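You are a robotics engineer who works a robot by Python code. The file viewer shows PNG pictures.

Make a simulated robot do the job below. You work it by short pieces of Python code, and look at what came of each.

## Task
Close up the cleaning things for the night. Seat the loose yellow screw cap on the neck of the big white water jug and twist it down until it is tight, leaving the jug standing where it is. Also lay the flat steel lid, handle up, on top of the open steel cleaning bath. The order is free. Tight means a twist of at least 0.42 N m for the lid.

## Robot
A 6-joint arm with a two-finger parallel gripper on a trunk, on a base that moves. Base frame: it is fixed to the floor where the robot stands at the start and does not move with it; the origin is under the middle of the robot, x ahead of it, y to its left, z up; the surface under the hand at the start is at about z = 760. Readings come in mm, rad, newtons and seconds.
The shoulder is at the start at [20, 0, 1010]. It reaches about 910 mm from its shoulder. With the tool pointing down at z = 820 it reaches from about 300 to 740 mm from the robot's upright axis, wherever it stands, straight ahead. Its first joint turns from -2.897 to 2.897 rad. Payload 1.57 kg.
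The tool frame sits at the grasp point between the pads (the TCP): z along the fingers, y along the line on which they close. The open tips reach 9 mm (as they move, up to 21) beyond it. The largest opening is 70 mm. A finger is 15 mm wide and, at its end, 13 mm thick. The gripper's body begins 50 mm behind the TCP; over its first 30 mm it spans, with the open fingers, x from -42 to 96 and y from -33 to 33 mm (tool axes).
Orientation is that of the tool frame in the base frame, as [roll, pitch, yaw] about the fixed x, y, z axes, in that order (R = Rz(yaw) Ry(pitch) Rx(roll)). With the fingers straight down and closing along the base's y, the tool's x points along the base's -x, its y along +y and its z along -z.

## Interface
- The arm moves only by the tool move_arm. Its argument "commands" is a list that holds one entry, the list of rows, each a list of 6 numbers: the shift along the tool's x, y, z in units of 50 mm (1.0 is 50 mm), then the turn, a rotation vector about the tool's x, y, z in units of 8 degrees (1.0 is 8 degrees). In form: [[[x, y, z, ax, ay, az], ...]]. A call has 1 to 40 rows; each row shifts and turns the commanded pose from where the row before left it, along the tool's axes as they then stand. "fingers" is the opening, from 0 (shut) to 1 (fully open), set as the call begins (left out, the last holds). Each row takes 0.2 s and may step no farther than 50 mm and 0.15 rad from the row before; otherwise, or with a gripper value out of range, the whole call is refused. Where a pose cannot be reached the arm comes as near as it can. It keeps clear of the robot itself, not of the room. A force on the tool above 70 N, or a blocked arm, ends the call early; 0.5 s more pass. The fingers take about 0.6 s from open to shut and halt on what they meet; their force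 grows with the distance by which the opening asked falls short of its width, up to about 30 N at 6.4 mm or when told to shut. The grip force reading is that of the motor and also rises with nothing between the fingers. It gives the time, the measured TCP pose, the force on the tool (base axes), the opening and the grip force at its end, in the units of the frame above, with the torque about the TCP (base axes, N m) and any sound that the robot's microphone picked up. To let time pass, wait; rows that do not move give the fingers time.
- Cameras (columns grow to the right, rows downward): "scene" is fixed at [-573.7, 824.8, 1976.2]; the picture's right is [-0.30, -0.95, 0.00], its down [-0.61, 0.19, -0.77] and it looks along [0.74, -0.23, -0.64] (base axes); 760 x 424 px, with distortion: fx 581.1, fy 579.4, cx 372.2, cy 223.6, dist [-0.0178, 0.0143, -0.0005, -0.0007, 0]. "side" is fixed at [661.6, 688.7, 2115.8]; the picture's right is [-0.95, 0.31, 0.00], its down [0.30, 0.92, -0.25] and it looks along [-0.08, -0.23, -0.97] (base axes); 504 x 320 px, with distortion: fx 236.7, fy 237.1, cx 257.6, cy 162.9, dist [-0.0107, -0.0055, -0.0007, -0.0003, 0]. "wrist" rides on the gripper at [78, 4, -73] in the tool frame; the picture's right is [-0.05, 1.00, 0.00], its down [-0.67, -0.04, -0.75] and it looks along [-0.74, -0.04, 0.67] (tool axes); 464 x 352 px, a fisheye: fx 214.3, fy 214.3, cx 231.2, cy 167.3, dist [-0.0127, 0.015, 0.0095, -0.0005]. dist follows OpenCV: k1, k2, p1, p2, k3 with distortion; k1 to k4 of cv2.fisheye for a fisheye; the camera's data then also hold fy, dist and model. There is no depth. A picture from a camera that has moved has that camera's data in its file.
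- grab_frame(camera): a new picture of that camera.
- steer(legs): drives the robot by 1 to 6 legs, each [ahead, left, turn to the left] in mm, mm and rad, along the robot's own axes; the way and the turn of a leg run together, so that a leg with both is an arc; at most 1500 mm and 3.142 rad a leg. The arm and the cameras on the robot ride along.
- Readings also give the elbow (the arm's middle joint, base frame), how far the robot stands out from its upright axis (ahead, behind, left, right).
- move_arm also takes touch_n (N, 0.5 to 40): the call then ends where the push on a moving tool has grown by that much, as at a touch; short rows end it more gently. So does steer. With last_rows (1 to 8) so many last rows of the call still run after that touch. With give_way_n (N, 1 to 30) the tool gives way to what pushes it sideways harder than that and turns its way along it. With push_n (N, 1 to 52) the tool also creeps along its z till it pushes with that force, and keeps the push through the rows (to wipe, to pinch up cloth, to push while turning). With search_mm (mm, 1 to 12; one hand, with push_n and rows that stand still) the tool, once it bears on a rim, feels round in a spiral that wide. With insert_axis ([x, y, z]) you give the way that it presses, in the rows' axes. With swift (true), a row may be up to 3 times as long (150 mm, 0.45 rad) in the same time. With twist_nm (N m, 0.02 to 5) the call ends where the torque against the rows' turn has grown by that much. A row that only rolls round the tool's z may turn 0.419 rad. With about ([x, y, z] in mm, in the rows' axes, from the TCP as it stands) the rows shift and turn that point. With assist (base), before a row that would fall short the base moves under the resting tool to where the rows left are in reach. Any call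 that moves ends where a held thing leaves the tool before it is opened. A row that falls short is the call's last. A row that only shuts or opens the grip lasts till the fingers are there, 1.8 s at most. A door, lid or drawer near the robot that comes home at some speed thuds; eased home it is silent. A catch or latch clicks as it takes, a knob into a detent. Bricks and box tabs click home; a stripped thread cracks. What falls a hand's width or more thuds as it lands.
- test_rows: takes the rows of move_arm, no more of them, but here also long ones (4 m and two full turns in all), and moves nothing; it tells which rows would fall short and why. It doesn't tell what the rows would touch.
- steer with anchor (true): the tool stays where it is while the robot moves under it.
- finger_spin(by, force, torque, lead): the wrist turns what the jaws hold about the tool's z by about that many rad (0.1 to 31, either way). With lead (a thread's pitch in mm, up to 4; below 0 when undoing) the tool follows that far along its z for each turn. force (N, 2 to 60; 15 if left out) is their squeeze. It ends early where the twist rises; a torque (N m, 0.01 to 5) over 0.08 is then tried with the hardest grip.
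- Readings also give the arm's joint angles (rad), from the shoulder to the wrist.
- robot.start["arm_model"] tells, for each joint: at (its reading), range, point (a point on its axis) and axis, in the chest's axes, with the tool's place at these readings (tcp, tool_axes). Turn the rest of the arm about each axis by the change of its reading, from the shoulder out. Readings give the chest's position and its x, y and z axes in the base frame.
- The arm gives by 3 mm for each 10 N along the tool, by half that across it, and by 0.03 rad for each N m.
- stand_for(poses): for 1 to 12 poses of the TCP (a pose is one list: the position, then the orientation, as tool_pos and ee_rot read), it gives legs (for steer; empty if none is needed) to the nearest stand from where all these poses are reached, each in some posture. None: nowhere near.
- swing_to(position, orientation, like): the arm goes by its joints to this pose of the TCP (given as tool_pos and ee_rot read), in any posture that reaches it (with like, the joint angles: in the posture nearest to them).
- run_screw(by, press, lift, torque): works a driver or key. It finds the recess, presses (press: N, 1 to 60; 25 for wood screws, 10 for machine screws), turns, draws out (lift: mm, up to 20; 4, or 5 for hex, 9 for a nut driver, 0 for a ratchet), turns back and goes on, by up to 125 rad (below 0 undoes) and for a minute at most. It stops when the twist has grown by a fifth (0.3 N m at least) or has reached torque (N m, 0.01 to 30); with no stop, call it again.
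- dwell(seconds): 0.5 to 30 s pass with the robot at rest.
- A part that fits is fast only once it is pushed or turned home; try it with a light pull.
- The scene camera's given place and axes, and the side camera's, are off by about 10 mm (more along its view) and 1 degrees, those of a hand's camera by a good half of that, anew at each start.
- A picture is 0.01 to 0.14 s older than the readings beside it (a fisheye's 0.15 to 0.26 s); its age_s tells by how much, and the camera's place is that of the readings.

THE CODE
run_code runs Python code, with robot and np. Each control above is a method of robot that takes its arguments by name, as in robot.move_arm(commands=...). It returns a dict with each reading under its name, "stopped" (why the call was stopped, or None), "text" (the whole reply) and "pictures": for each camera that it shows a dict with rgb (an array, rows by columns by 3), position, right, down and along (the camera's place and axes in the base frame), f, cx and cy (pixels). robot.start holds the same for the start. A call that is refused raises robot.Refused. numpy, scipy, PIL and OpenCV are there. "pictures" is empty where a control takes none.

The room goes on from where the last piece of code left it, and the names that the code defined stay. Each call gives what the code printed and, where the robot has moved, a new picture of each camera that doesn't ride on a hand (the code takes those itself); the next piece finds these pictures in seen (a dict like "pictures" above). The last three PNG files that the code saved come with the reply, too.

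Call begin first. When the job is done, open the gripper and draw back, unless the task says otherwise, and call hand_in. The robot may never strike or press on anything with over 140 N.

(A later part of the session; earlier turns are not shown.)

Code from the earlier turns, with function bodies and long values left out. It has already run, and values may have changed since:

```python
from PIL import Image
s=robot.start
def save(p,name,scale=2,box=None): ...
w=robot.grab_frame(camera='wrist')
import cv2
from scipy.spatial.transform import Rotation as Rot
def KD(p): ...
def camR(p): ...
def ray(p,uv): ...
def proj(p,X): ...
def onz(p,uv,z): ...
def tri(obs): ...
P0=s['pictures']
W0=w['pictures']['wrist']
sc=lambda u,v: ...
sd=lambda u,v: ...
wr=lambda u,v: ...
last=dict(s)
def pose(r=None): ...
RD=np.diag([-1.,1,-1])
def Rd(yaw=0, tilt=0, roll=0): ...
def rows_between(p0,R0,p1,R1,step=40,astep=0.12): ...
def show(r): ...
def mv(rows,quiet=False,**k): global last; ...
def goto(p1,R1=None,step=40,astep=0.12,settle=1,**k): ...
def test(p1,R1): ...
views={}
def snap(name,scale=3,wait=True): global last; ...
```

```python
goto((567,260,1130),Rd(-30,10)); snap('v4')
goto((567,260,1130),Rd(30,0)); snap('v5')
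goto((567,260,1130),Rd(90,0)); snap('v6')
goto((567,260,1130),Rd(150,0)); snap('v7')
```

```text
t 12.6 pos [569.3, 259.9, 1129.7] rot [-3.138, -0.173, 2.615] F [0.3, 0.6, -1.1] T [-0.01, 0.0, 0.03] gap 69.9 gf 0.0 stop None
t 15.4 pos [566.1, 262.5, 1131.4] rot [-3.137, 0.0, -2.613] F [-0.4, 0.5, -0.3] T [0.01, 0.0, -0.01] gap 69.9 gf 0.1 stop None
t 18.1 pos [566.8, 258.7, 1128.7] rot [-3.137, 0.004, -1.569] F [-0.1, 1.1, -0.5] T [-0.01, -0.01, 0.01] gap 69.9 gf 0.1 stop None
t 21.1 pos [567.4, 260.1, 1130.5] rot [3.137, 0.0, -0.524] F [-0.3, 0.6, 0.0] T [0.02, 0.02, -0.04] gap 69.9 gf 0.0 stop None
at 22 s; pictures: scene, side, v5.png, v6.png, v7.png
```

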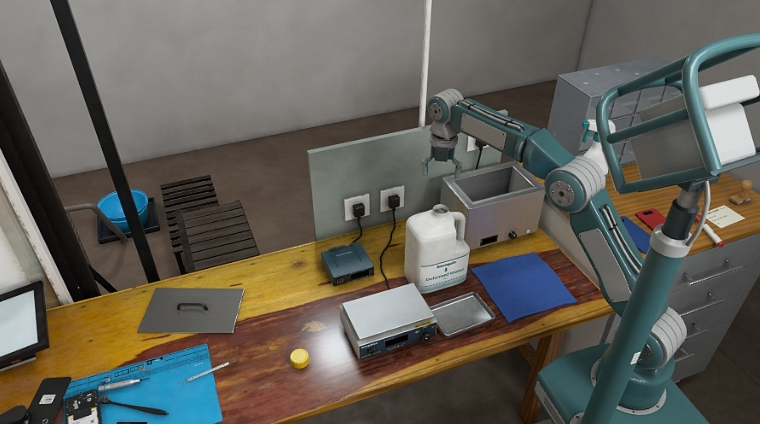

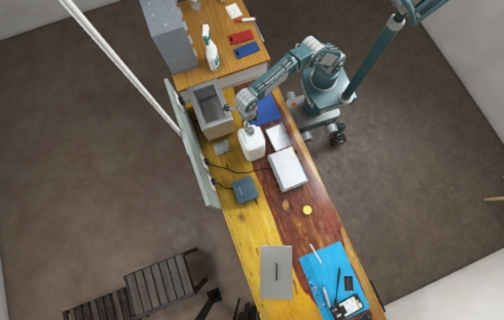

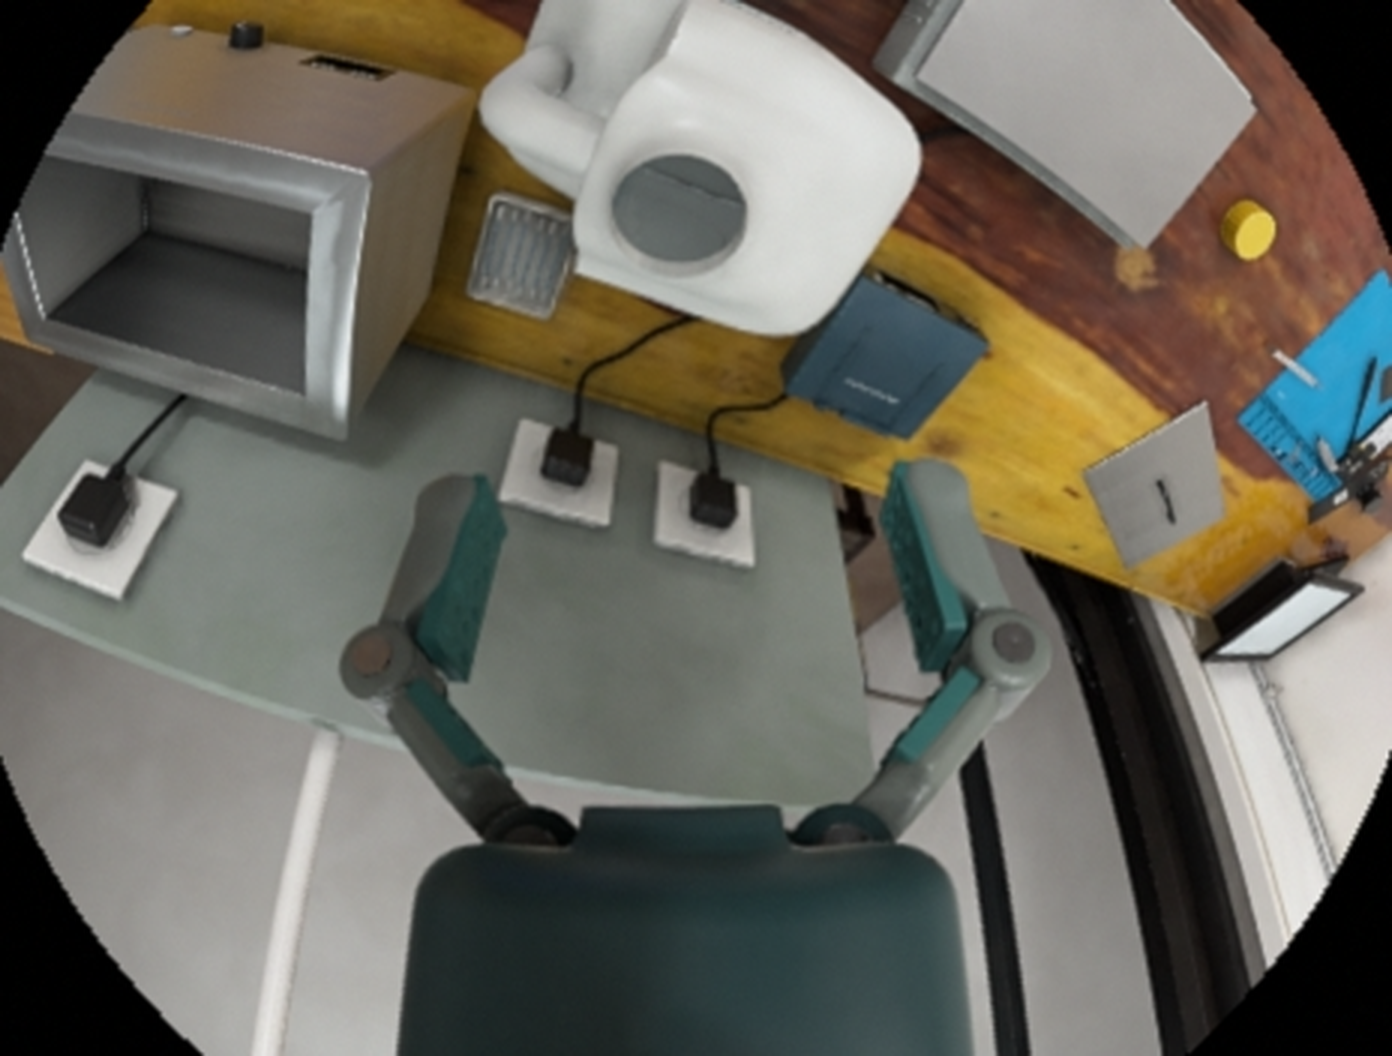

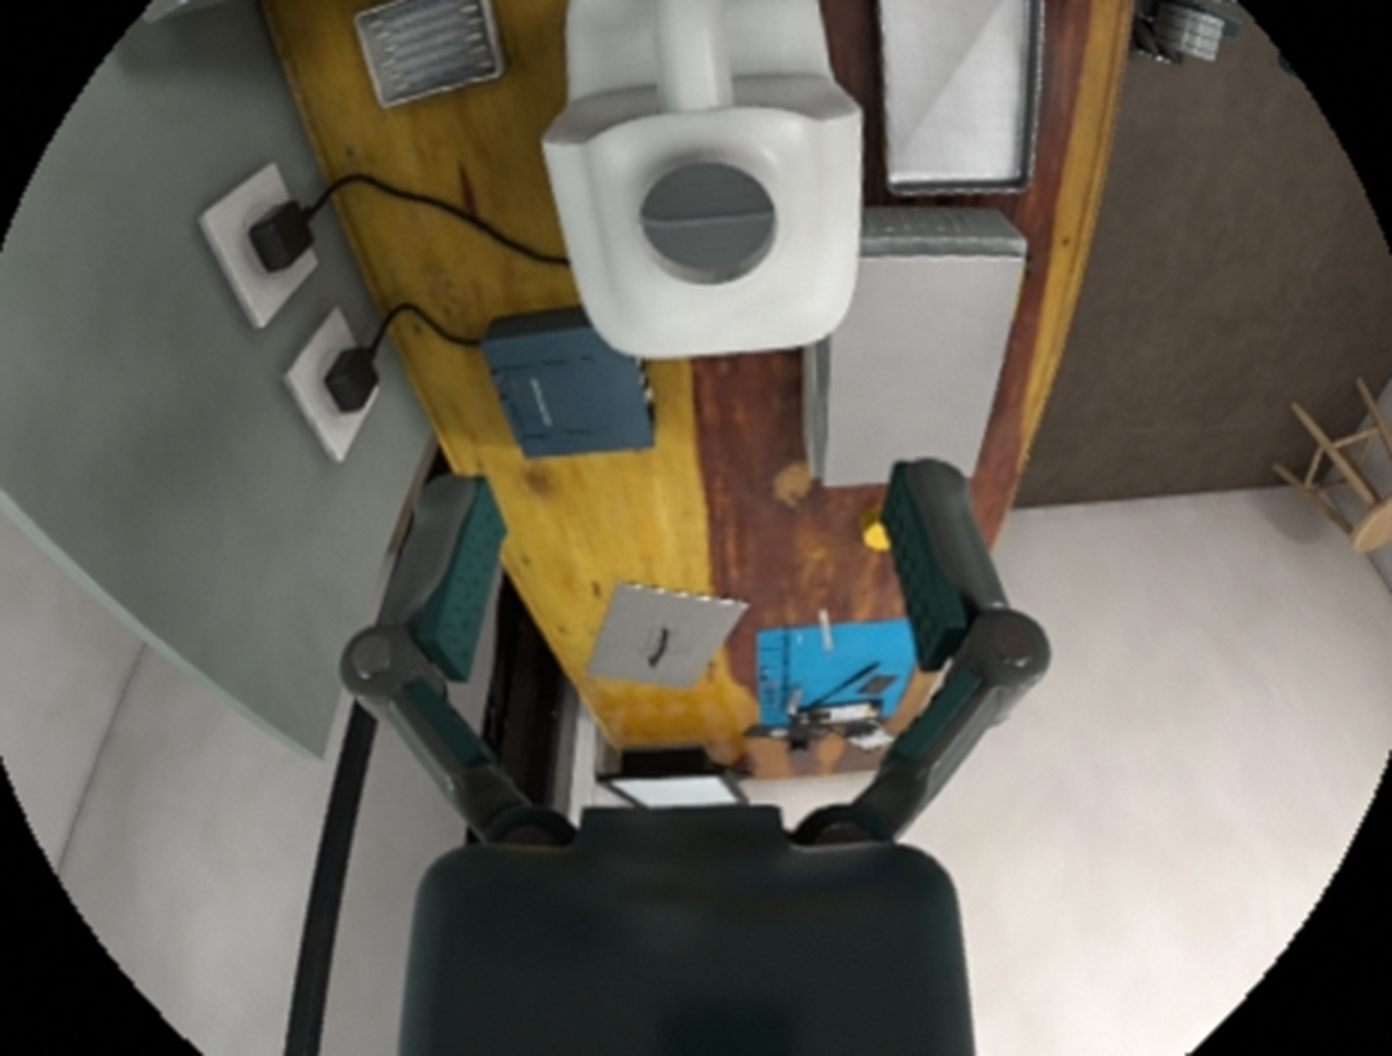

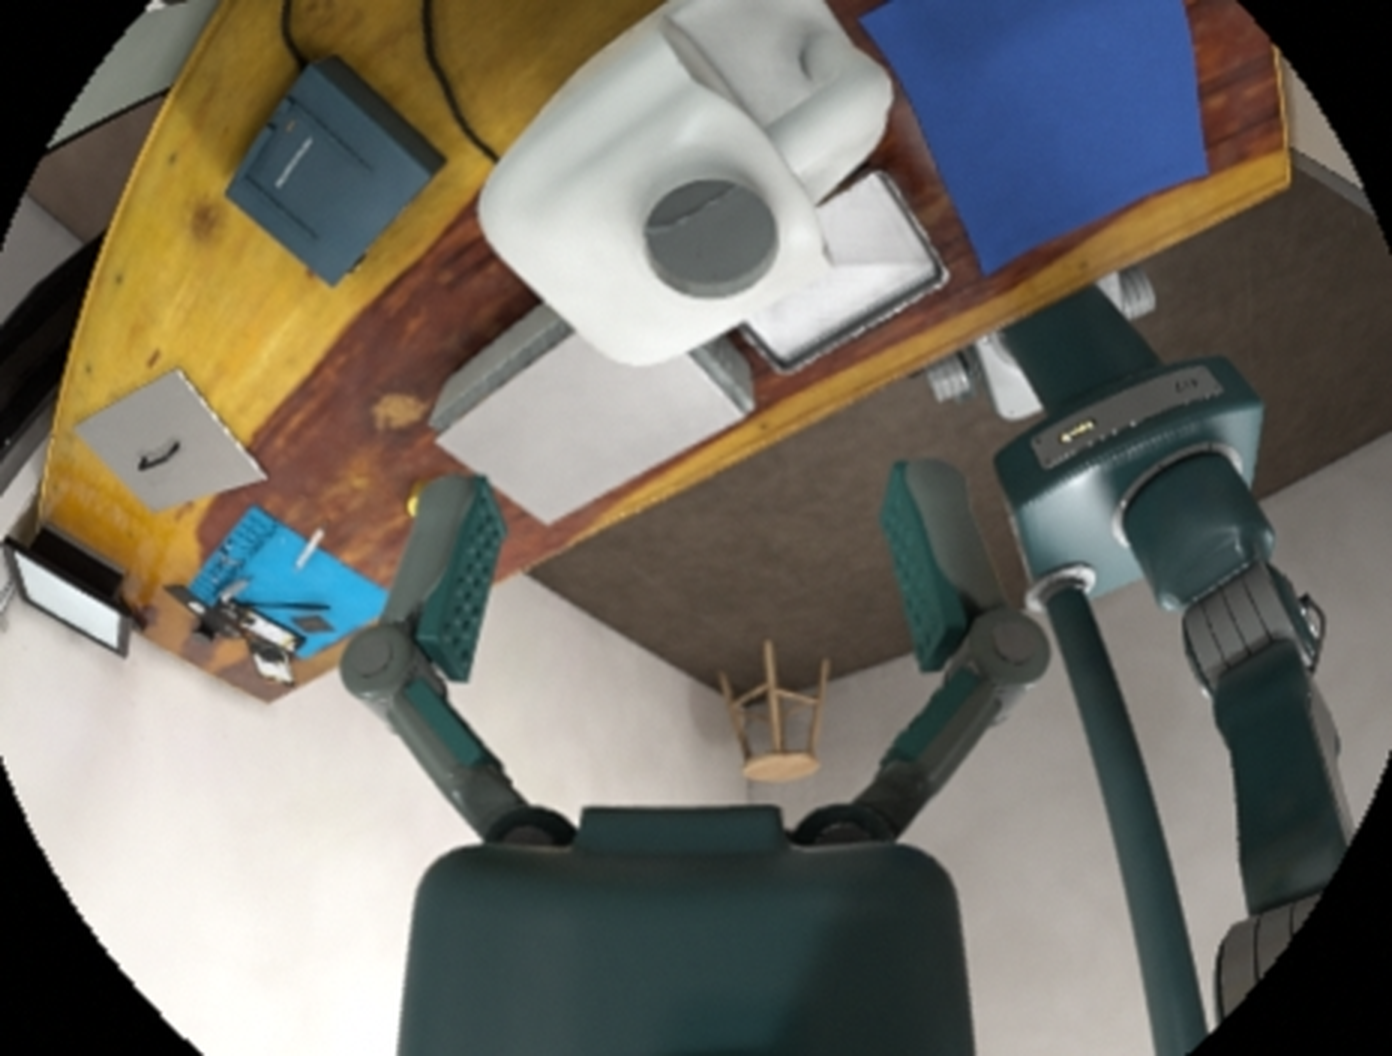

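```python
goto((600,60,1130),Rd(70,0)); snap('v8')
goto((640,10,1100),Rd(0,10)); snap('v9')
goto((640,60,1100),Rd(-70,5)); snap('v10')
```

```text
t 24.4 pos [599.9, 60.8, 1129.1] rot [3.136, 0.01, -1.918] F [0.5, 0.5, 0.7] T [-0.02, 0.0, -0.01] gap 69.9 gf 0.1 stop None
t 27.6 pos [638.9, 8.1, 1099.3] rot [-3.138, -0.178, -3.138] F [0.8, -1.7, 0.0] T [-0.02, 0.02, 0.05] gap 69.9 gf 0.1 stop None
t 30.7 pos [640.6, 60.7, 1101.0] rot [3.14, -0.085, 1.914] F [0.2, -0.4, 0.1] T [0.0, 0.02, -0.02] gap 69.9 gf 0.1 stop None
at 31 s; pictures: scene, side, v8.png, v9.png, v10.png
```

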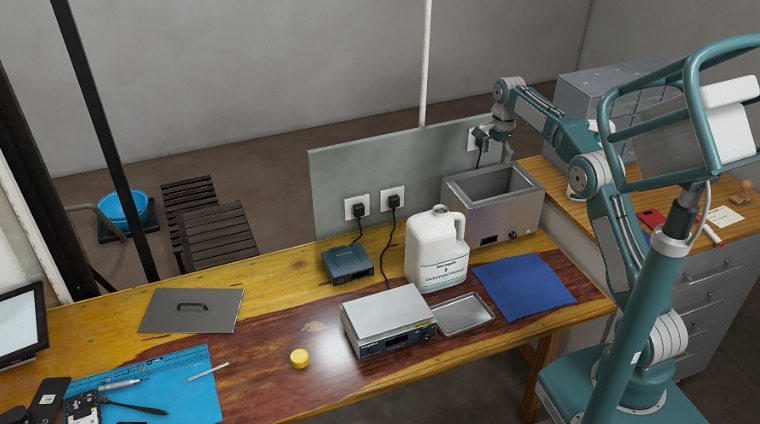

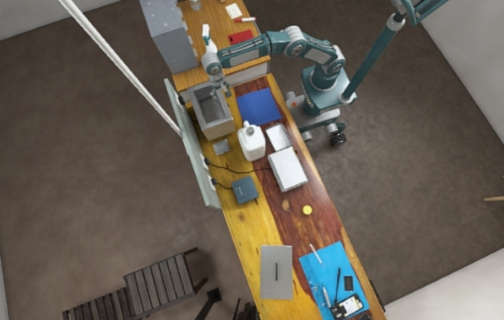

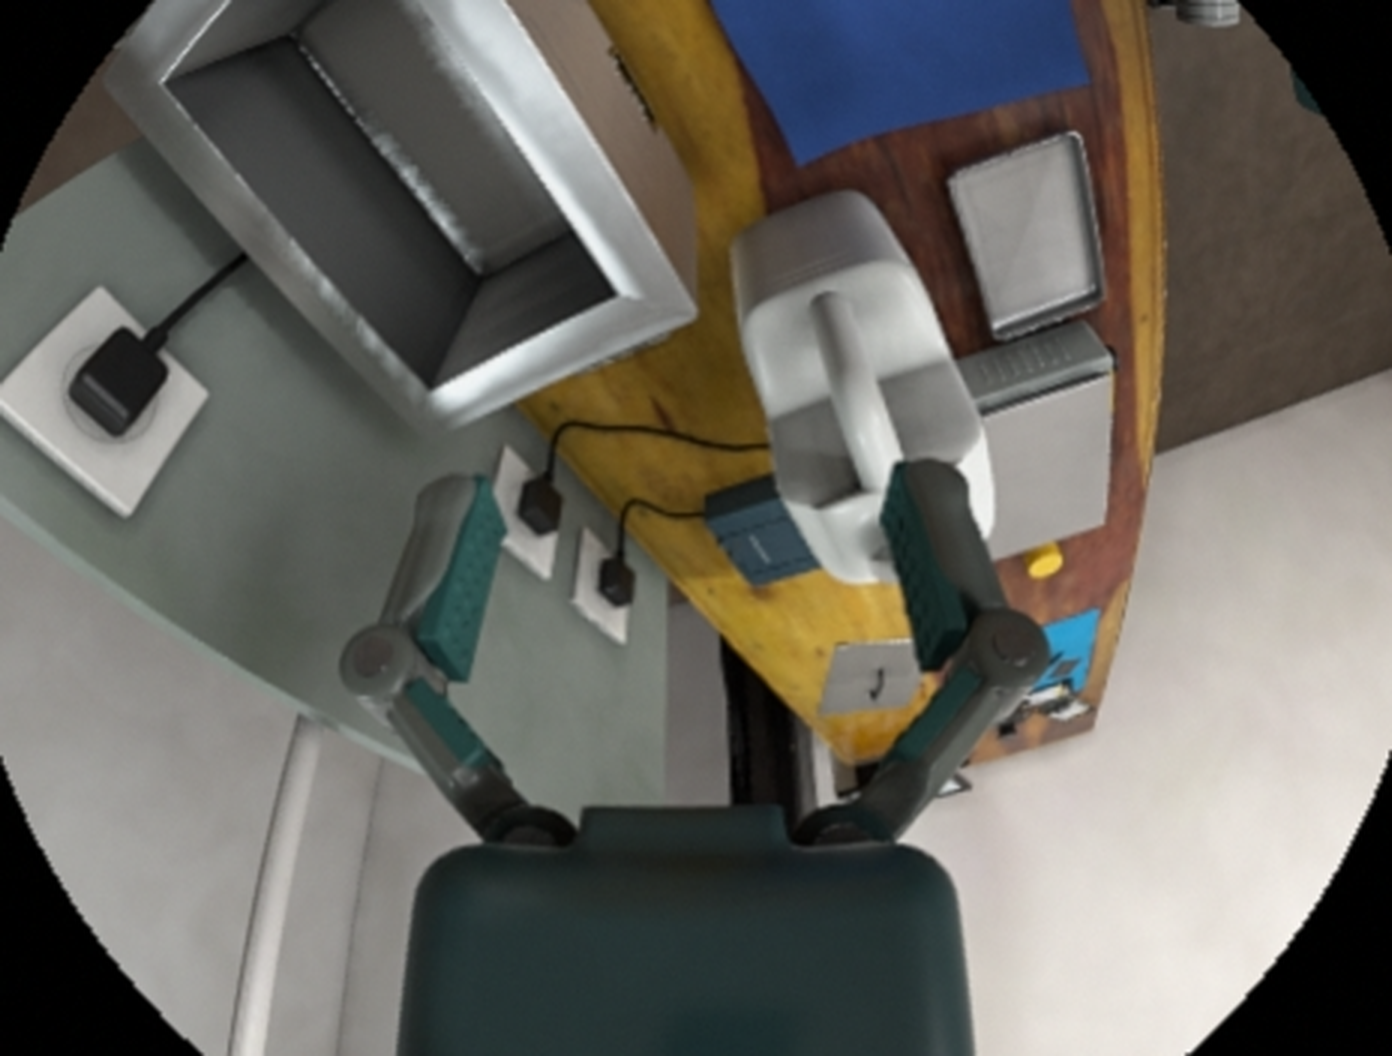

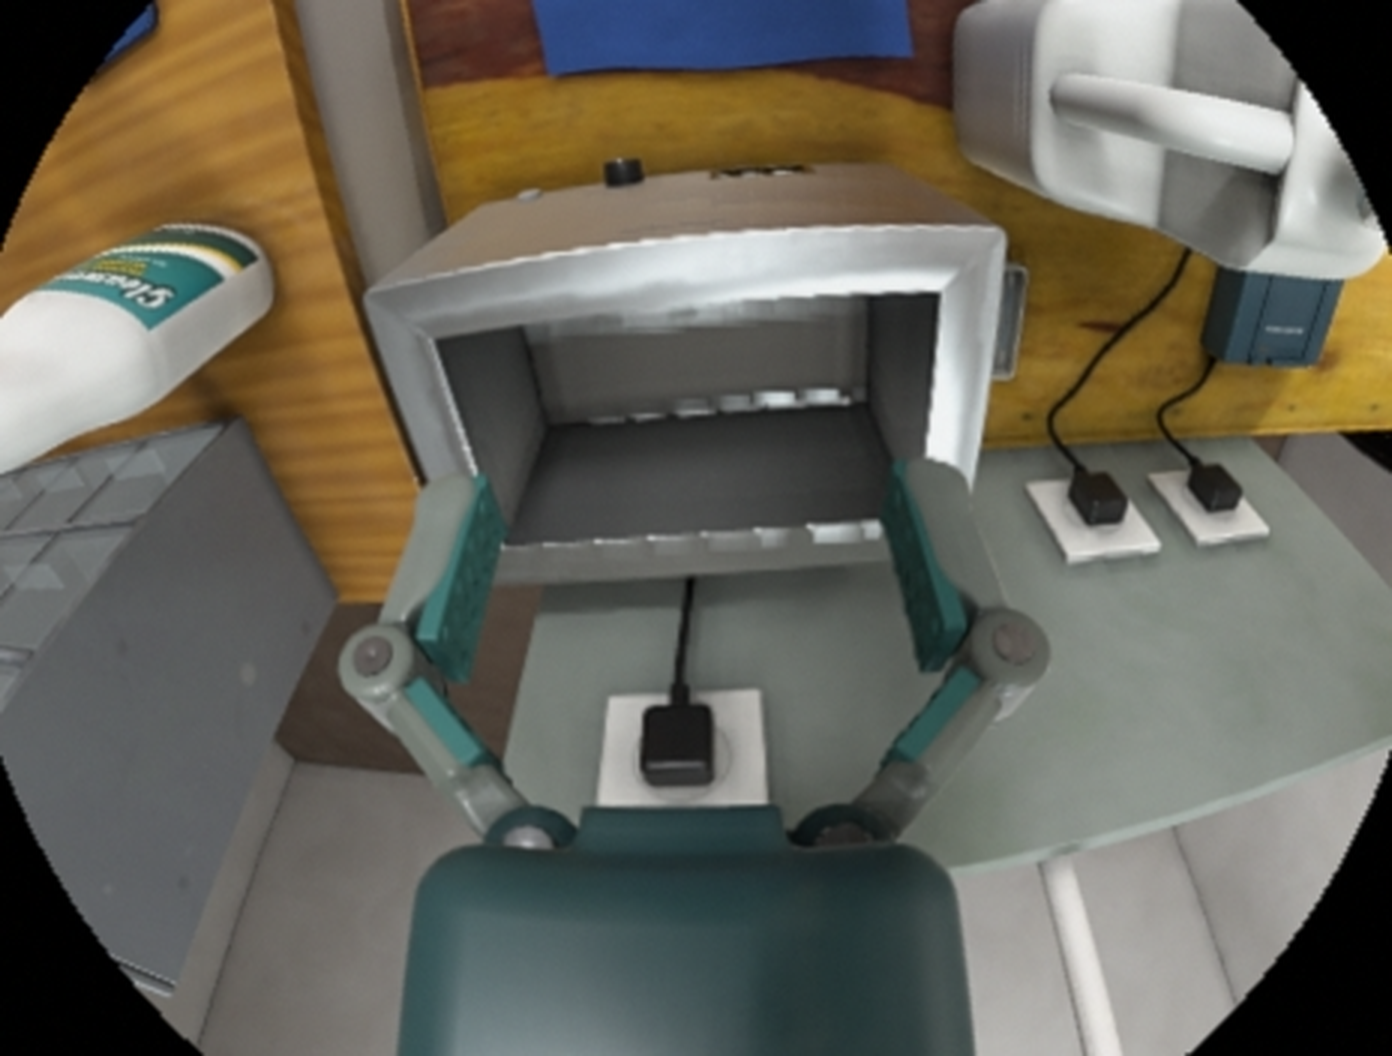

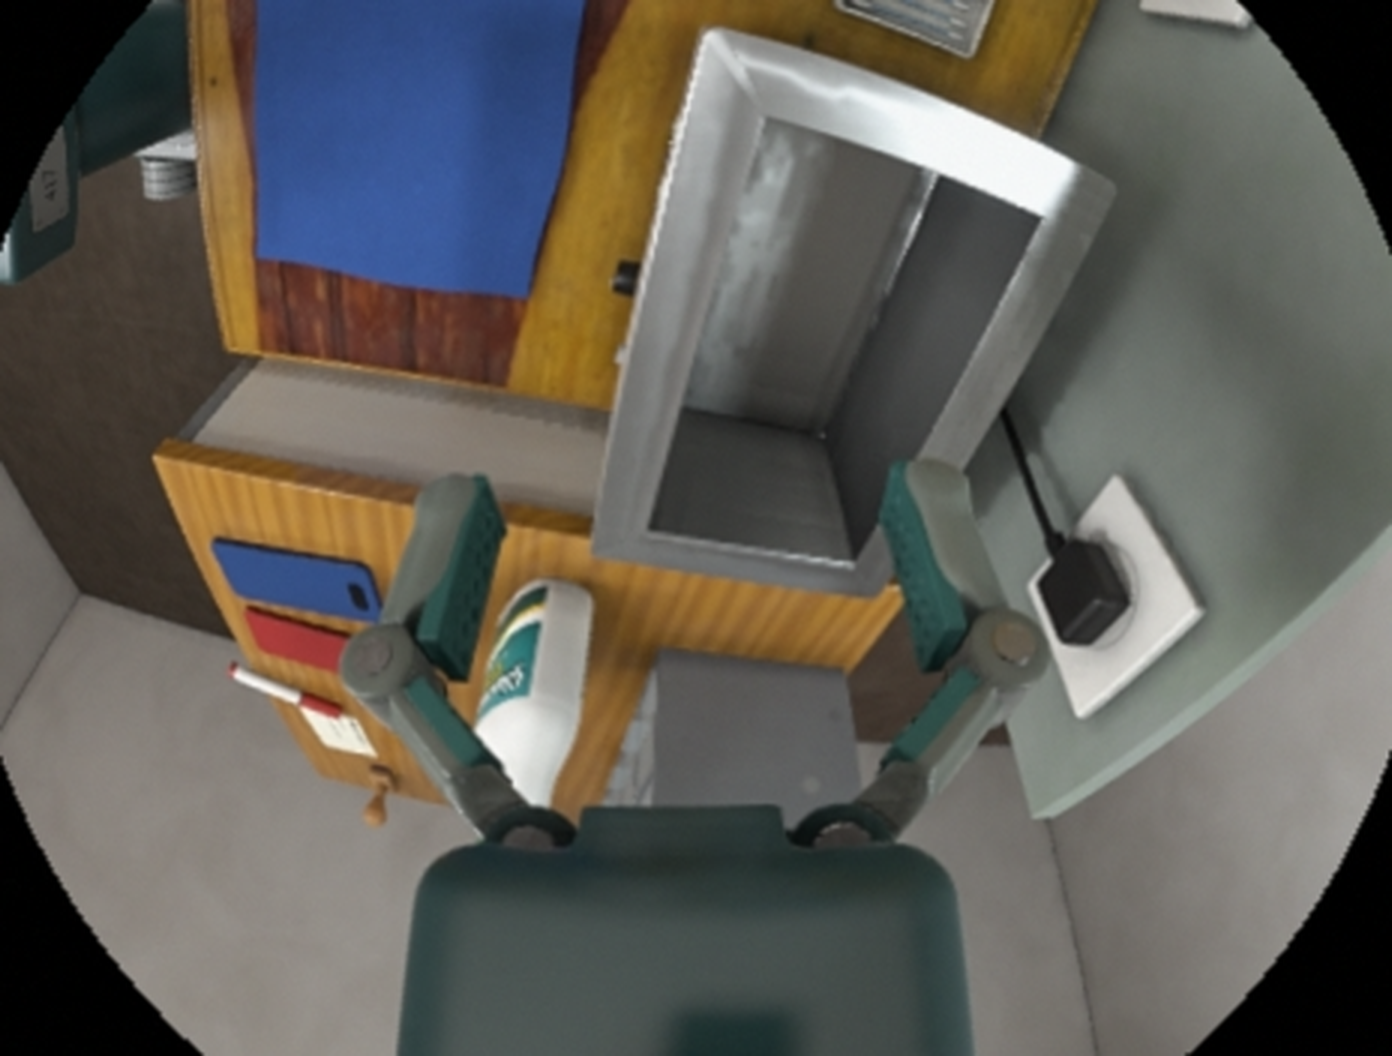

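```python
from scipy.optimize import least_squares
pts={
'cA':{'v0':(738,205),'v7':(861,19),'v8':(800,167),'v9':(912,55)},
'cB':{'v0':(490,230),'v1':(257,190),'v2':(524,513),'v9':(553,75),'v10':(528,296)},
'cC':{'v2':(342,206),'v3':(544,463),'v7':(986,276),'v8':(1089,83)},
'cD':{'v2':(309,432),'v3':(694,609),'v7':(1208,174),'v10':(257,259)},
'b1':{'v0':(742,393),'v1':(443,350),'v2':(686,491),'v3':(930,404),'v5':(368,172),'v8':(696,316),'v9':(1003,229),'v10':(708,29)},
'b2':{'v0':(402,432),'v1':(134,420),'v2':(560,727),'v9':(366,292),'v10':(592,553)},
'b3':{'v0':(750,543),'v1':(538,560),'v3':(1201,246),'v5':(346,438),'v10':(1117,186)},
'i1':{'v0':(705,427),'v1':(419,397),'v2':(708,543),'v3':(995,410),'v5':(311,212),'v8':(616,295),'v9':(940,292),'v10':(766,118)},
'i2':{'v0':(441,447),'v1':(172,443),'v2':(598,720),'v3':(1076,624),'v9':(437,339),'v10':(648,531)},
'i3':{'v0':(717,528),'v2':(877,596),'v3':(1174,310),'v5':(304,394),'v8':(431,389),'v10':(1043,218)},
'i4':{'v1':(260,551),'v2':(733,755),'v3':(1210,549),'v5':(47,318),'v8':(163,82),'v10':(853,563)},
'knot':{'v2':(291,290),'v3':(327,293),'v6':(1066,241),'v7':(766,427),'v8':(1145,319),'v10':(213,82)},
'tabc':{'v2':(268,485),'v3':(706,670),'v7':(1288,188),'v10':(229,350)},
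'cab':{'v2':(211,580),'v3':(716,770),'v10':(153,457)},
's1a':{'v1':(699,556),'v2':(1072,456),'v5':(500,506),'v6':(200,220),'v9':(1068,561)},
's1b':{'v1':(806,546),'v2':(1146,360),'v5':(610,526),'v6':(259,328),'v8':(549,579),'v9':(1161,549)},
's2b':{'v0':(1035,526),'v2':(1251,209),'v5':(754,567),'v6':(338,462),'v8':(625,644),'v9':(1269,535)},
's3b':{'v0':(632,700),'v5':(122,598),'v8':(128,518),'v10':(1205,611)},
'hp':{'v3':(169,82),'v5':(1253,112),'v7':(549,523),'v8':(1105,524)},
'l1':{'v0':(1256,353),'v1':(1261,310),'v5':(1084,470),'v6':(621,584),'v7':(180,369),'v8':(836,643)},
'l2':{'v0':(1333,255),'v5':(1206,403),'v6':(749,603),'v7':(268,478)},
'l4':{'v0':(1329,407),'v1':(1354,387),'v5':(1129,568),'v6':(586,675),'v7':(75,427),'v8':(818,714)},
'l3':{'v5':(1225,517),'v6':(690,687),'v7':(158,512)},
}
f3=lambda uv:(np.array(uv,float)+.5)/3-.5
# nominal mount
for n in ['v0','v3','v7']:
    p=views[n]; print(n,p['tR'].T@(p['position']-p['tp']), Rot.from_matrix(p['tR'].T@camR(p)).as_rotvec(degrees=True))
def corr(p,x,dv=None):
    q=dict(p); R=camR(p)
    pos=p['position']+R@x[:3]; R2=R@Rot.from_rotvec(x[3:6]).as_matrix()
    if dv is not None:
        pos=pos+dv[:3]; R2=Rot.from_rotvec(dv[3:]).as_matrix()@R2
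    q['position']=pos;q['right'],q['down'],q['along']=R2.T
    return q
def BA(tracks,names,x0=np.zeros(6),sp=0.5,sr=0.002,spx=0.5,fix=False):
    keys=list(tracks)
    X0=np.array([tri([(corr(views[v],x0),uv) for v,uv in tracks[k].items()])[0] for k in keys])
    idx={v:([i for i,k in enumerate(keys) if v in tracks[k]]) for v in names}
    uvs={v:np.array([tracks[keys[i]][v] for i in idx[v]]) for v in names}
    nv=len(names)
    def res(z):
        x=z[:6];dv=z[6:6+6*nv].reshape(nv,6);X=z[6+6*nv:].reshape(-1,3)
        out=[]
        for j,v in enumerate(names):
            if idx[v]: out.append(((proj(corr(views[v],x,dv[j]),X[idx[v]])-uvs[v])/spx).ravel())
        out.append((dv/np.array([sp]*3+[sr]*3)).ravel())
        out.append((x-x0)/np.array([.01]*3+[1e-5]*3) if fix else x/np.array([6]*3+[0.012]*3))
        return np.concatenate(out)
    z0=np.r_[x0,np.zeros(6*nv),X0.ravel()]
    r=least_squares(res,z0,loss='soft_l1',x_scale='jac',max_nfev=40)
    cov=np.linalg.inv(r.jac.T@r.jac)
    n=sum(2*len(i) for i in idx.values())
    print('rms px',np.sqrt(np.mean(r.fun[:n]**2))*spx,'median',np.median(np.abs(r.fun[:n]))*spx)
    print('mount',r.x[:3],np.degrees(r.x[3:6]),'sd',np.sqrt(np.diag(cov))[:3],np.degrees(np.sqrt(np.diag(cov))[3:6]))
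    return r.x[:6],dict(zip(names,r.x[6:6+6*nv].reshape(nv,6))),dict(zip(keys,r.x[6+6*nv:].reshape(-1,3)))
tracks={k:{v:f3(uv) for v,uv in d.items()} for k,d in pts.items()}
names=['v%d'%i for i in range(11)]
XM,DV,XP=BA(tracks,names)
for k in XP: print(k,XP[k])
for k in DV: print(k,DV[k][:3],DV[k][3:]*1000)
```

```text
v0 [ 78.44   4.28 -73.45] [-36.71 -38.98  87.03]
v3 [ 79.94   6.16 -74.55] [-36.93 -38.83  86.94]
v7 [ 78.24   4.64 -73.48] [-36.93 -38.71  87.04]
rms px 13.651763405929753 median 0.25594706048369176
mount [ 2.05 -7.04 -1.07] [-0.11  0.15 -0.24] sd [0.68 3.3  3.36] [0.09 0.14 0.14]
cA [552.17 141.2  768.74]
cB [560.01 -79.37 765.18]
cC [328.39 134.25 766.54]
cD [337.   -86.76 767.79]
b1 [624.49 131.49 939.79]
b2 [ 640.97 -131.79  940.61]
b3 [797.57 142.37 940.15]
i1 [653.72 106.51 939.73]
i2 [ 665.8  -104.31  940.83]
i3 [772.44 113.26 939.37]
i4 [786.33 -99.26 938.75]
knot [279.63 357.19 771.9 ]
tabc [ 293.89 -178.52  767.61]
cab [ 296.7  -195.29  891.77]
s1a [847.   251.53 903.16]
s1b [840.2  332.48 902.99]
s2b [833.14 451.49 903.91]
s3b [ 859.81   34.45 1063.07]
hp [345.51 552.77 840.35]
l1 [684.1  807.61 761.44]
l2 [528.12 850.92 769.32]
l4 [ 771.36 1060.71  757.95]
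l3 [ 610.75 1066.09  780.47]
v0 [ 0.02  0.17 -0.12] [ 1.69 -0.85  0.97]
v1 [ 0.11 -0.02 -0.07] [-1.38  0.16  0.65]
v2 [-0.04  0.15 -0.19] [ 0.81 -0.09 -0.61]
v3 [-0.6   0.06 -1.19] [ 0.68  3.17 -1.81]
v4 [-0. -0.  0.] [-0. -0. -0.]
v5 [0.19 0.06 0.16] [-0.37 -0.5   0.31]
v6 [-0.14 -0.18  0.08] [-0.98  1.13  1.72]
v7 [ 0.1  -0.11  0.32] [ 1.6  -0.21  0.59]
v8 [ 0.08 -0.03  0.4 ] [ 0.64 -0.38  0.33]
v9 [-0.21 -0.13  0.15] [ 0.15  0.87 -0.11]
v10 [ 0.32  0.03 -0.14] [ 0.44 -1.68 -4.13]
at 31 s; pictures: none, as the robot has not moved
```

```python
for k in tracks:
    for v,uv in list(tracks[k].items()):
        e=proj(corr(views[v],XM,DV[v]),XP[k])-uv
        if np.linalg.norm(e)>1.3: print(k,v,e)
for n in names:
    p=views[n]; print(n,p['tR'].T@(p['position']-p['tp']), Rot.from_matrix(p['tR'].T@camR(p)).as_rotvec(degrees=True))
```

```text
knot v2 [  28.36 -130.53]
knot v3 [1.25 3.44]
knot v6 [ 1.76 -0.81]
knot v7 [2.34 0.14]
knot v10 [   4.88 -161.41]
s1a v5 [ 0.26 -2.82]
v0 [ 78.44   4.28 -73.45] [-36.71 -38.98  87.03]
v1 [ 77.84   5.18 -74.05] [-36.79 -38.96  87.18]
v2 [ 77.99   3.62 -73.88] [-36.84 -38.87  86.94]
v3 [ 79.94   6.16 -74.55] [-36.93 -38.83  86.94]
v4 [ 79.37   4.06 -73.85] [-36.95 -38.91  86.98]
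v5 [ 79.77   2.92 -72.93] [-36.96 -39.05  87.01]
v6 [ 79.58   3.59 -74.16] [-36.89 -38.94  86.92]
v7 [ 78.24   4.64 -73.48] [-36.93 -38.71  87.04]
v8 [ 80.51   4.48 -73.04] [-36.83 -38.9   86.99]
v9 [ 77.34   3.69 -73.51] [-36.85 -38.98  86.95]
v10 [ 77.95   2.74 -73.54] [-36.82 -38.81  87.  ]
at 31 s; pictures: none, as the robot has not moved
```

```python
tracks['knot']={v:tracks['knot'][v] for v in ['v3','v6','v7','v8']}
tracks['knot2']={'v2':f3((291,290)),'v10':f3((213,82))}
tracks['s1a'].pop('v5')
XM,DV,XP=BA(tracks,names,sp=0.7)
# gripper mask
def gmask(p):
    m=np.full((352*3,464*3),255,np.uint8)
    cv2.fillPoly(m,[np.array([(410,460),(515,460),(515,560),(480,700),(590,795),(790,795),(900,690),(870,500),(885,445),(980,445),(1060,620),(1060,700),(930,840),(990,880),(990,1056),(385,1056),(400,860),(450,830),(325,690),(335,620)])],0)
    m=cv2.resize(m,(464,352),interpolation=cv2.INTER_NEAREST)
    yy,xx=np.mgrid[:352,:464]; m[np.hypot(xx-231.2,yy-167.3)>228]=0
    return m
def ortho(p,z,x0,x1,y0,y1,res=1.0,mask=False):
    # picture: up = +x, left = +y
    xs=np.arange(x1,x0,-res); ys=np.arange(y1,y0,-res)
    Xg,Yg=np.meshgrid(xs,ys,indexing='ij')
    uv=proj(p,np.c_[Xg.ravel(),Yg.ravel(),np.full(Xg.size,z)]).astype(np.float32)
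    mx=uv[:,0].reshape(Xg.shape);my=uv[:,1].reshape(Xg.shape)
    im=cv2.remap(np.asarray(p['rgb']).astype(np.uint8),mx,my,cv2.INTER_CUBIC)
    if mask: return im,cv2.remap(gmask(p),mx,my,cv2.INTER_NEAREST),mx,my
    return im
for k in XP: print(k,XP[k])
ims=[ortho(corr(views[v],XM,DV[v]),940,590,850,-170,180,0.7) for v in ['v8','v9','v10','v3']]
Image.fromarray(np.vstack([np.hstack(ims[:2]),np.hstack(ims[2:])])).save('a.png')
```

```text
rms px 0.36188179821060795 median 0.20499416822070415
mount [ 1.62 -6.04 -1.57] [-0.09  0.2  -0.3 ] sd [0.73 3.44 3.51] [0.09 0.15 0.15]
cA [552.48 141.04 769.04]
cB [560.56 -80.14 765.87]
cC [328.95 133.73 767.77]
cD [336.41 -89.37 766.77]
b1 [624.49 131.17 941.07]
b2 [ 641.77 -132.26  941.43]
b3 [797.21 142.63 941.53]
i1 [653.75 106.31 941.02]
i2 [ 666.5  -104.65  941.68]
i3 [772.41 113.43 940.57]
i4 [786.77 -99.05 939.91]
knot [275.58 365.94 761.5 ]
tabc [ 292.83 -182.68  765.61]
cab [ 295.4  -200.02  890.41]
s1a [846.72 251.63 903.74]
s1b [839.9  332.49 904.09]
s2b [832.66 451.41 905.02]
s3b [ 860.39   34.8  1063.96]
hp [345.45 552.33 841.18]
l1 [684.3  809.22 761.16]
l2 [527.91 852.96 768.7 ]
l4 [ 771.69 1063.9   757.03]
l3 [ 610.68 1068.54  780.23]
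knot2 [295.69  45.61 763.96]
at 31 s; pictures: a.png
```

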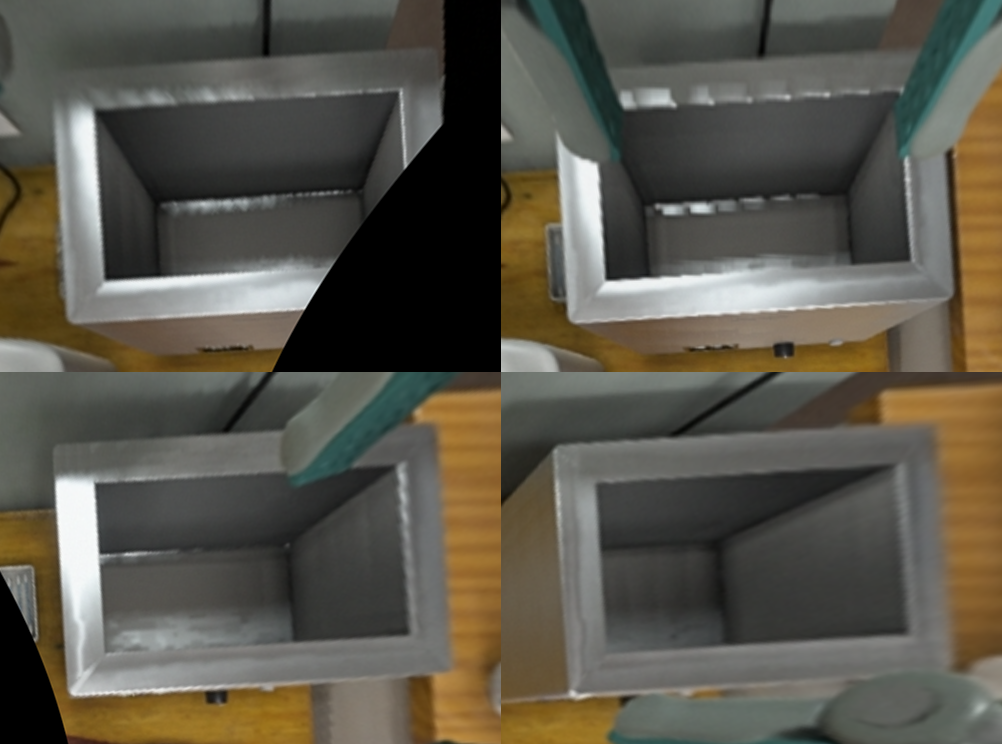

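```python
def grid(im,x0,x1,y0,y1,res,step=10,col=(255,0,0)):
    im=im.copy()
    for x in np.arange(np.ceil(x0/step)*step,x1,step):
        for y in np.arange(np.ceil(y0/step)*step,y1,step):
            cv2.circle(im,(int(round((y1-y)/res)),int(round((x1-x)/res))),1,col,-1)
    return im
def cv(v): return corr(views[v],XM,DV.get(v))
B=(525,605,220,300)
ims=[]
for v in ['v0','v1','v2','v3','v4','v5','v6','v7']:
    im=grid(ortho(cv(v),1008,*B,0.22),*B,0.22); cv2.putText(im,v,(5,20),0,0.7,(0,0,255),2); ims.append(im)
Image.fromarray(np.vstack([np.hstack(ims[:4]),np.hstack(ims[4:])])).save('a.png')
save(P0['scene'],'b.png',10,(395,190,480,300))
```

```text
at 31 s; pictures: a.png, b.png
```

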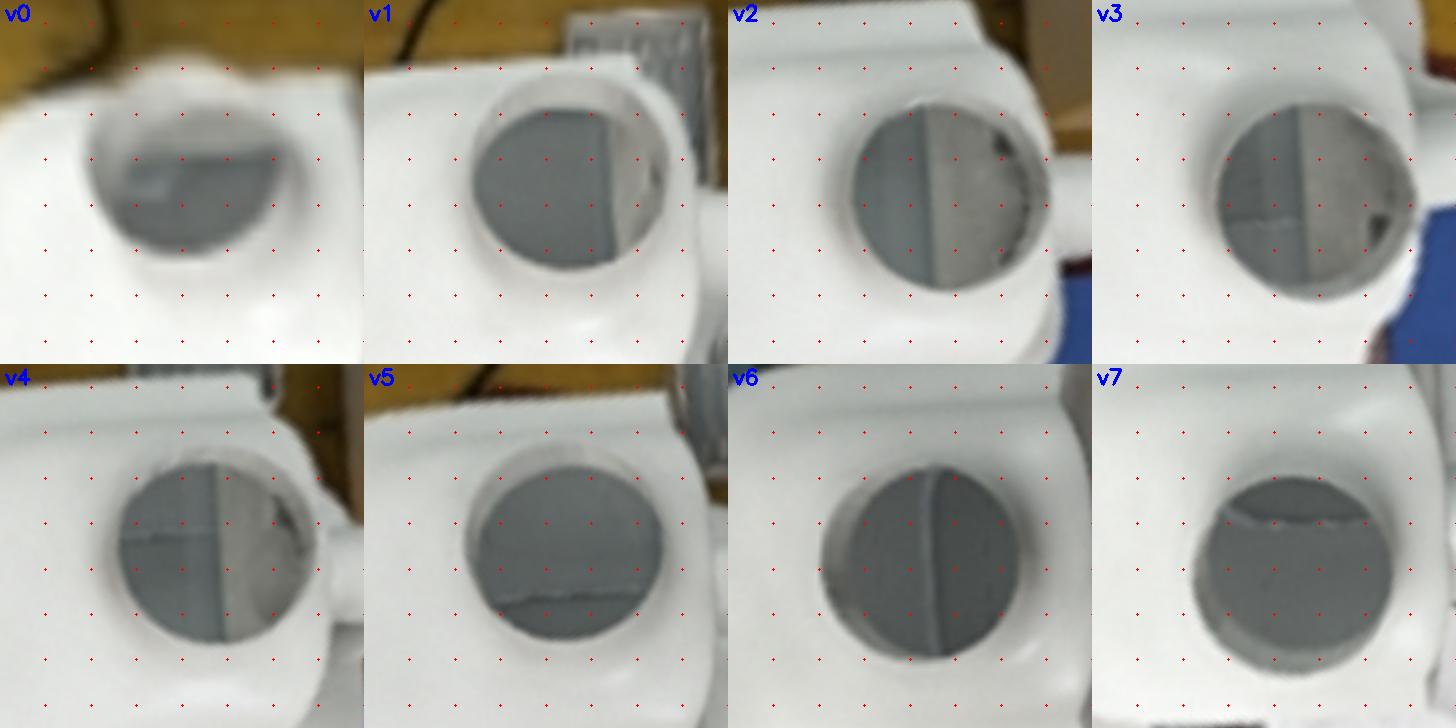

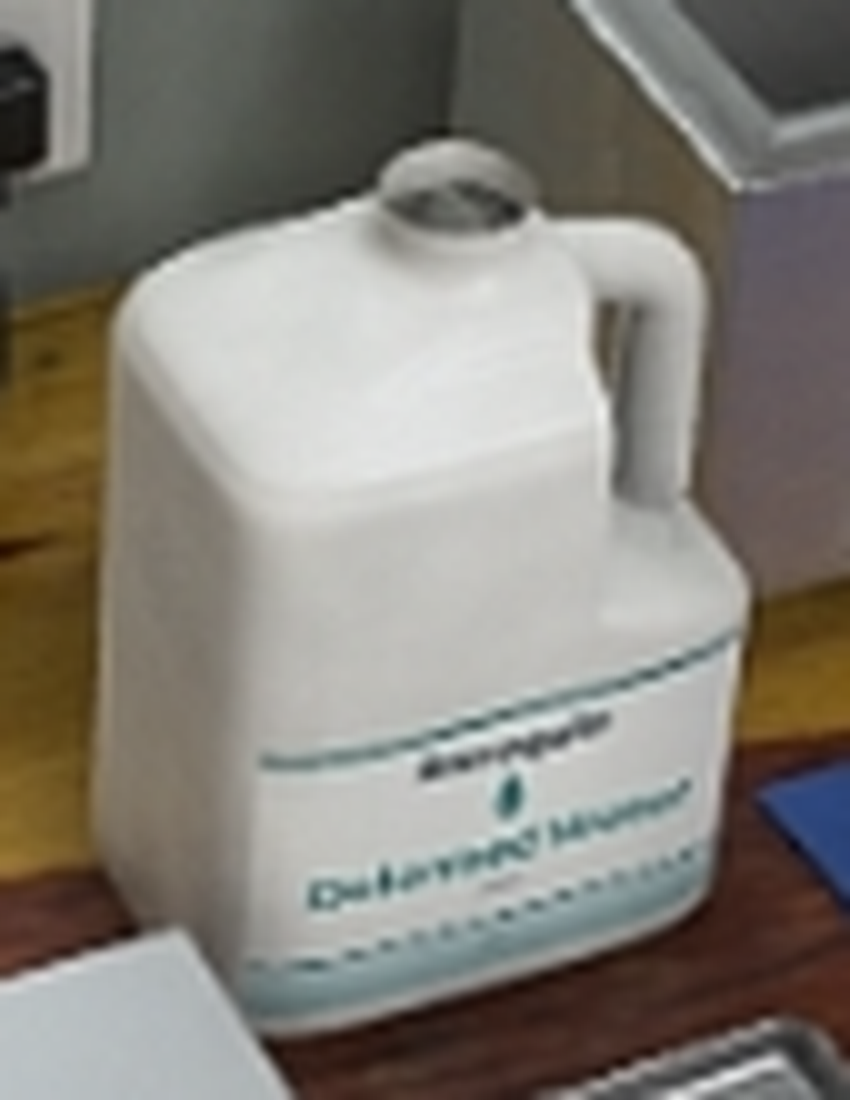

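```python
cs={'v0':(190,152),'v1':(207,170),'v2':(223,194),'v3':(225,202),'v4':(218,181),'v5':(202,177),'v6':(192,199),'v7':(202,212)}
obs=[(cv(v),proj(cv(v),np.array([605-c[1]*.22,300-c[0]*.22,1008]))) for v,c in cs.items()]
NK,e=tri(obs);print(NK,e)
B=(NK[0]-40,NK[0]+40,NK[1]-40,NK[1]+40)
ims=[]
for v in ['v0','v1','v2','v3','v4','v5','v6','v7']:
    im=ortho(cv(v),NK[2],*B,0.22); cv2.putText(im,v,(5,20),0,0.7,(0,0,255),2)
    for a in np.arange(0,360,10): cv2.circle(im,(int(round(40/.22+20.5/.22*np.cos(np.radians(a)))),int(round(40/.22+20.5/.22*np.sin(np.radians(a))))),1,(255,0,0),-1)
    ims.append(im)
Image.fromarray(np.vstack([np.hstack(ims[:4]),np.hstack(ims[4:])])).save('a.png')
print(robot.stand_for(poses=[[383,716,775,3.1416,0,3.1416],[NK[0],NK[1],1020,3.1416,0,3.1416]]))
print(test((383,716,790),Rd(0)))
```

```text
[ 562.23  253.91 1017.63] [[0.5, -0.8], [-1.2, 0.2], [0.9, 0.7], [-0.7, 0.0], [-0.6, -0.1], [-0.1, -0.1], [-1.2, 0.4], [-0.4, 0.3]]
{'stopped': None, 'text': 'legs: [[75.0, 225.0, 0.0]]', 'legs': [[75.0, 225.0, 0.0]], 'pictures': {}}
would fall short: row 14, 15, 16 (row 14: the arm is stretched; short by 43.0 mm and 0.07 rad; no clear posture reaches the last pose from here; it does with the base 141.0 mm ahead and 141.0 to the left; with assist the robot looks for a place from which the rows are in reach)
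at 31 s; pictures: scene, side, a.png
```

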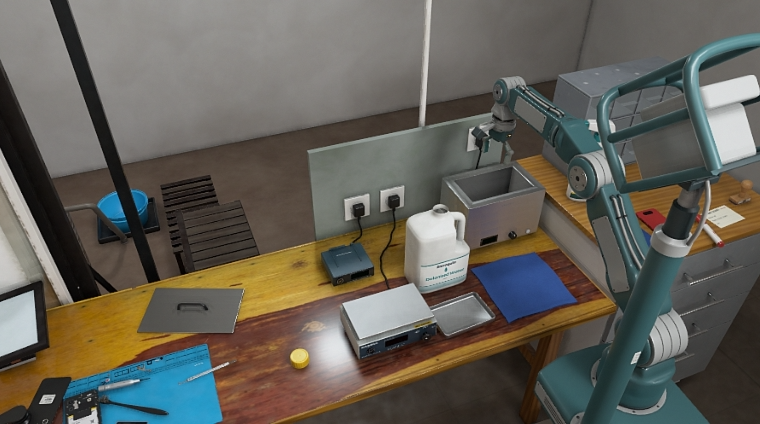

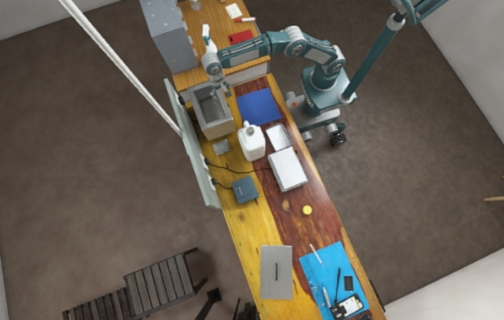

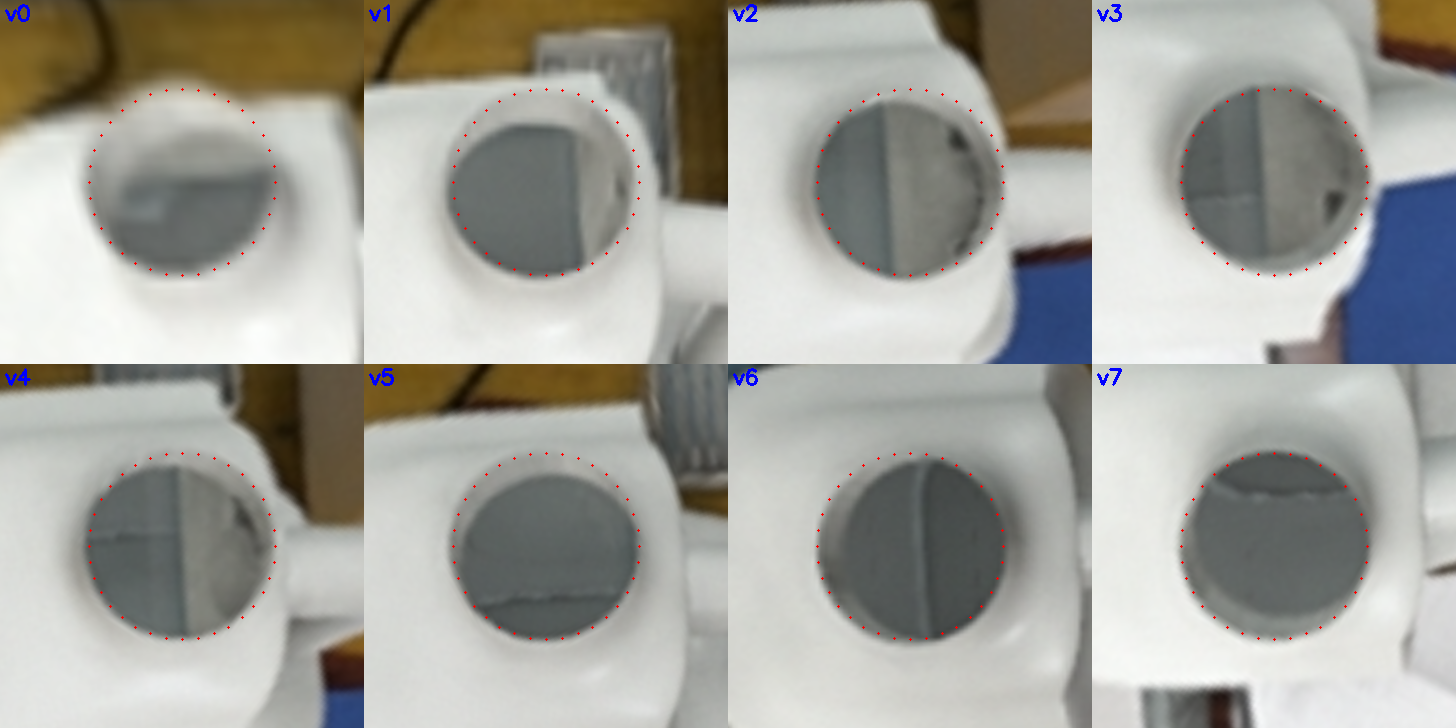

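```python
NK0=NK.copy()
goto((430,60,1150),Rd(0,0))
last=robot.steer(legs=[[-30,470,0]]); print(last['text'])
snap('c0')
```

```text
t 34.1 pos [431.0, 61.0, 1148.1] rot [-3.141, 0.0, 3.14] F [-0.4, 0.0, 0.0] T [-0.01, 0.0, -0.01] gap 69.9 gf 0.2 stop None
t: 37.5
tool_pos: [400.9, 531.2, 1149.3]
ee_rot: [-3.141, 0.001, 3.139]
contact_force: [1.0, 0.6, 1.4]
wrist_torque: [0.01, 0.0, -0.01]
finger_gap: 69.9
grasp_force: 0.1
joint angles: [-0.141, 0.047, 0.0, 1.707, 0.002, 1.386, 0.145]
elbow: [44.8, 478.2, 1371.8]
robot x, y, heading: [-30.8, 469.5, 0.0]
stands out: [475.0, 329.0, 311.0, 311.0]
chest position: [-29.1, 471.2, 1008.1]
chest axes: [[1.0, -0.0001, -0.0009], [0.0001, 1.0, -0.0031], [0.0009, 0.0031, 1.0]]
at 38 s; pictures: scene, side, c0.png
```

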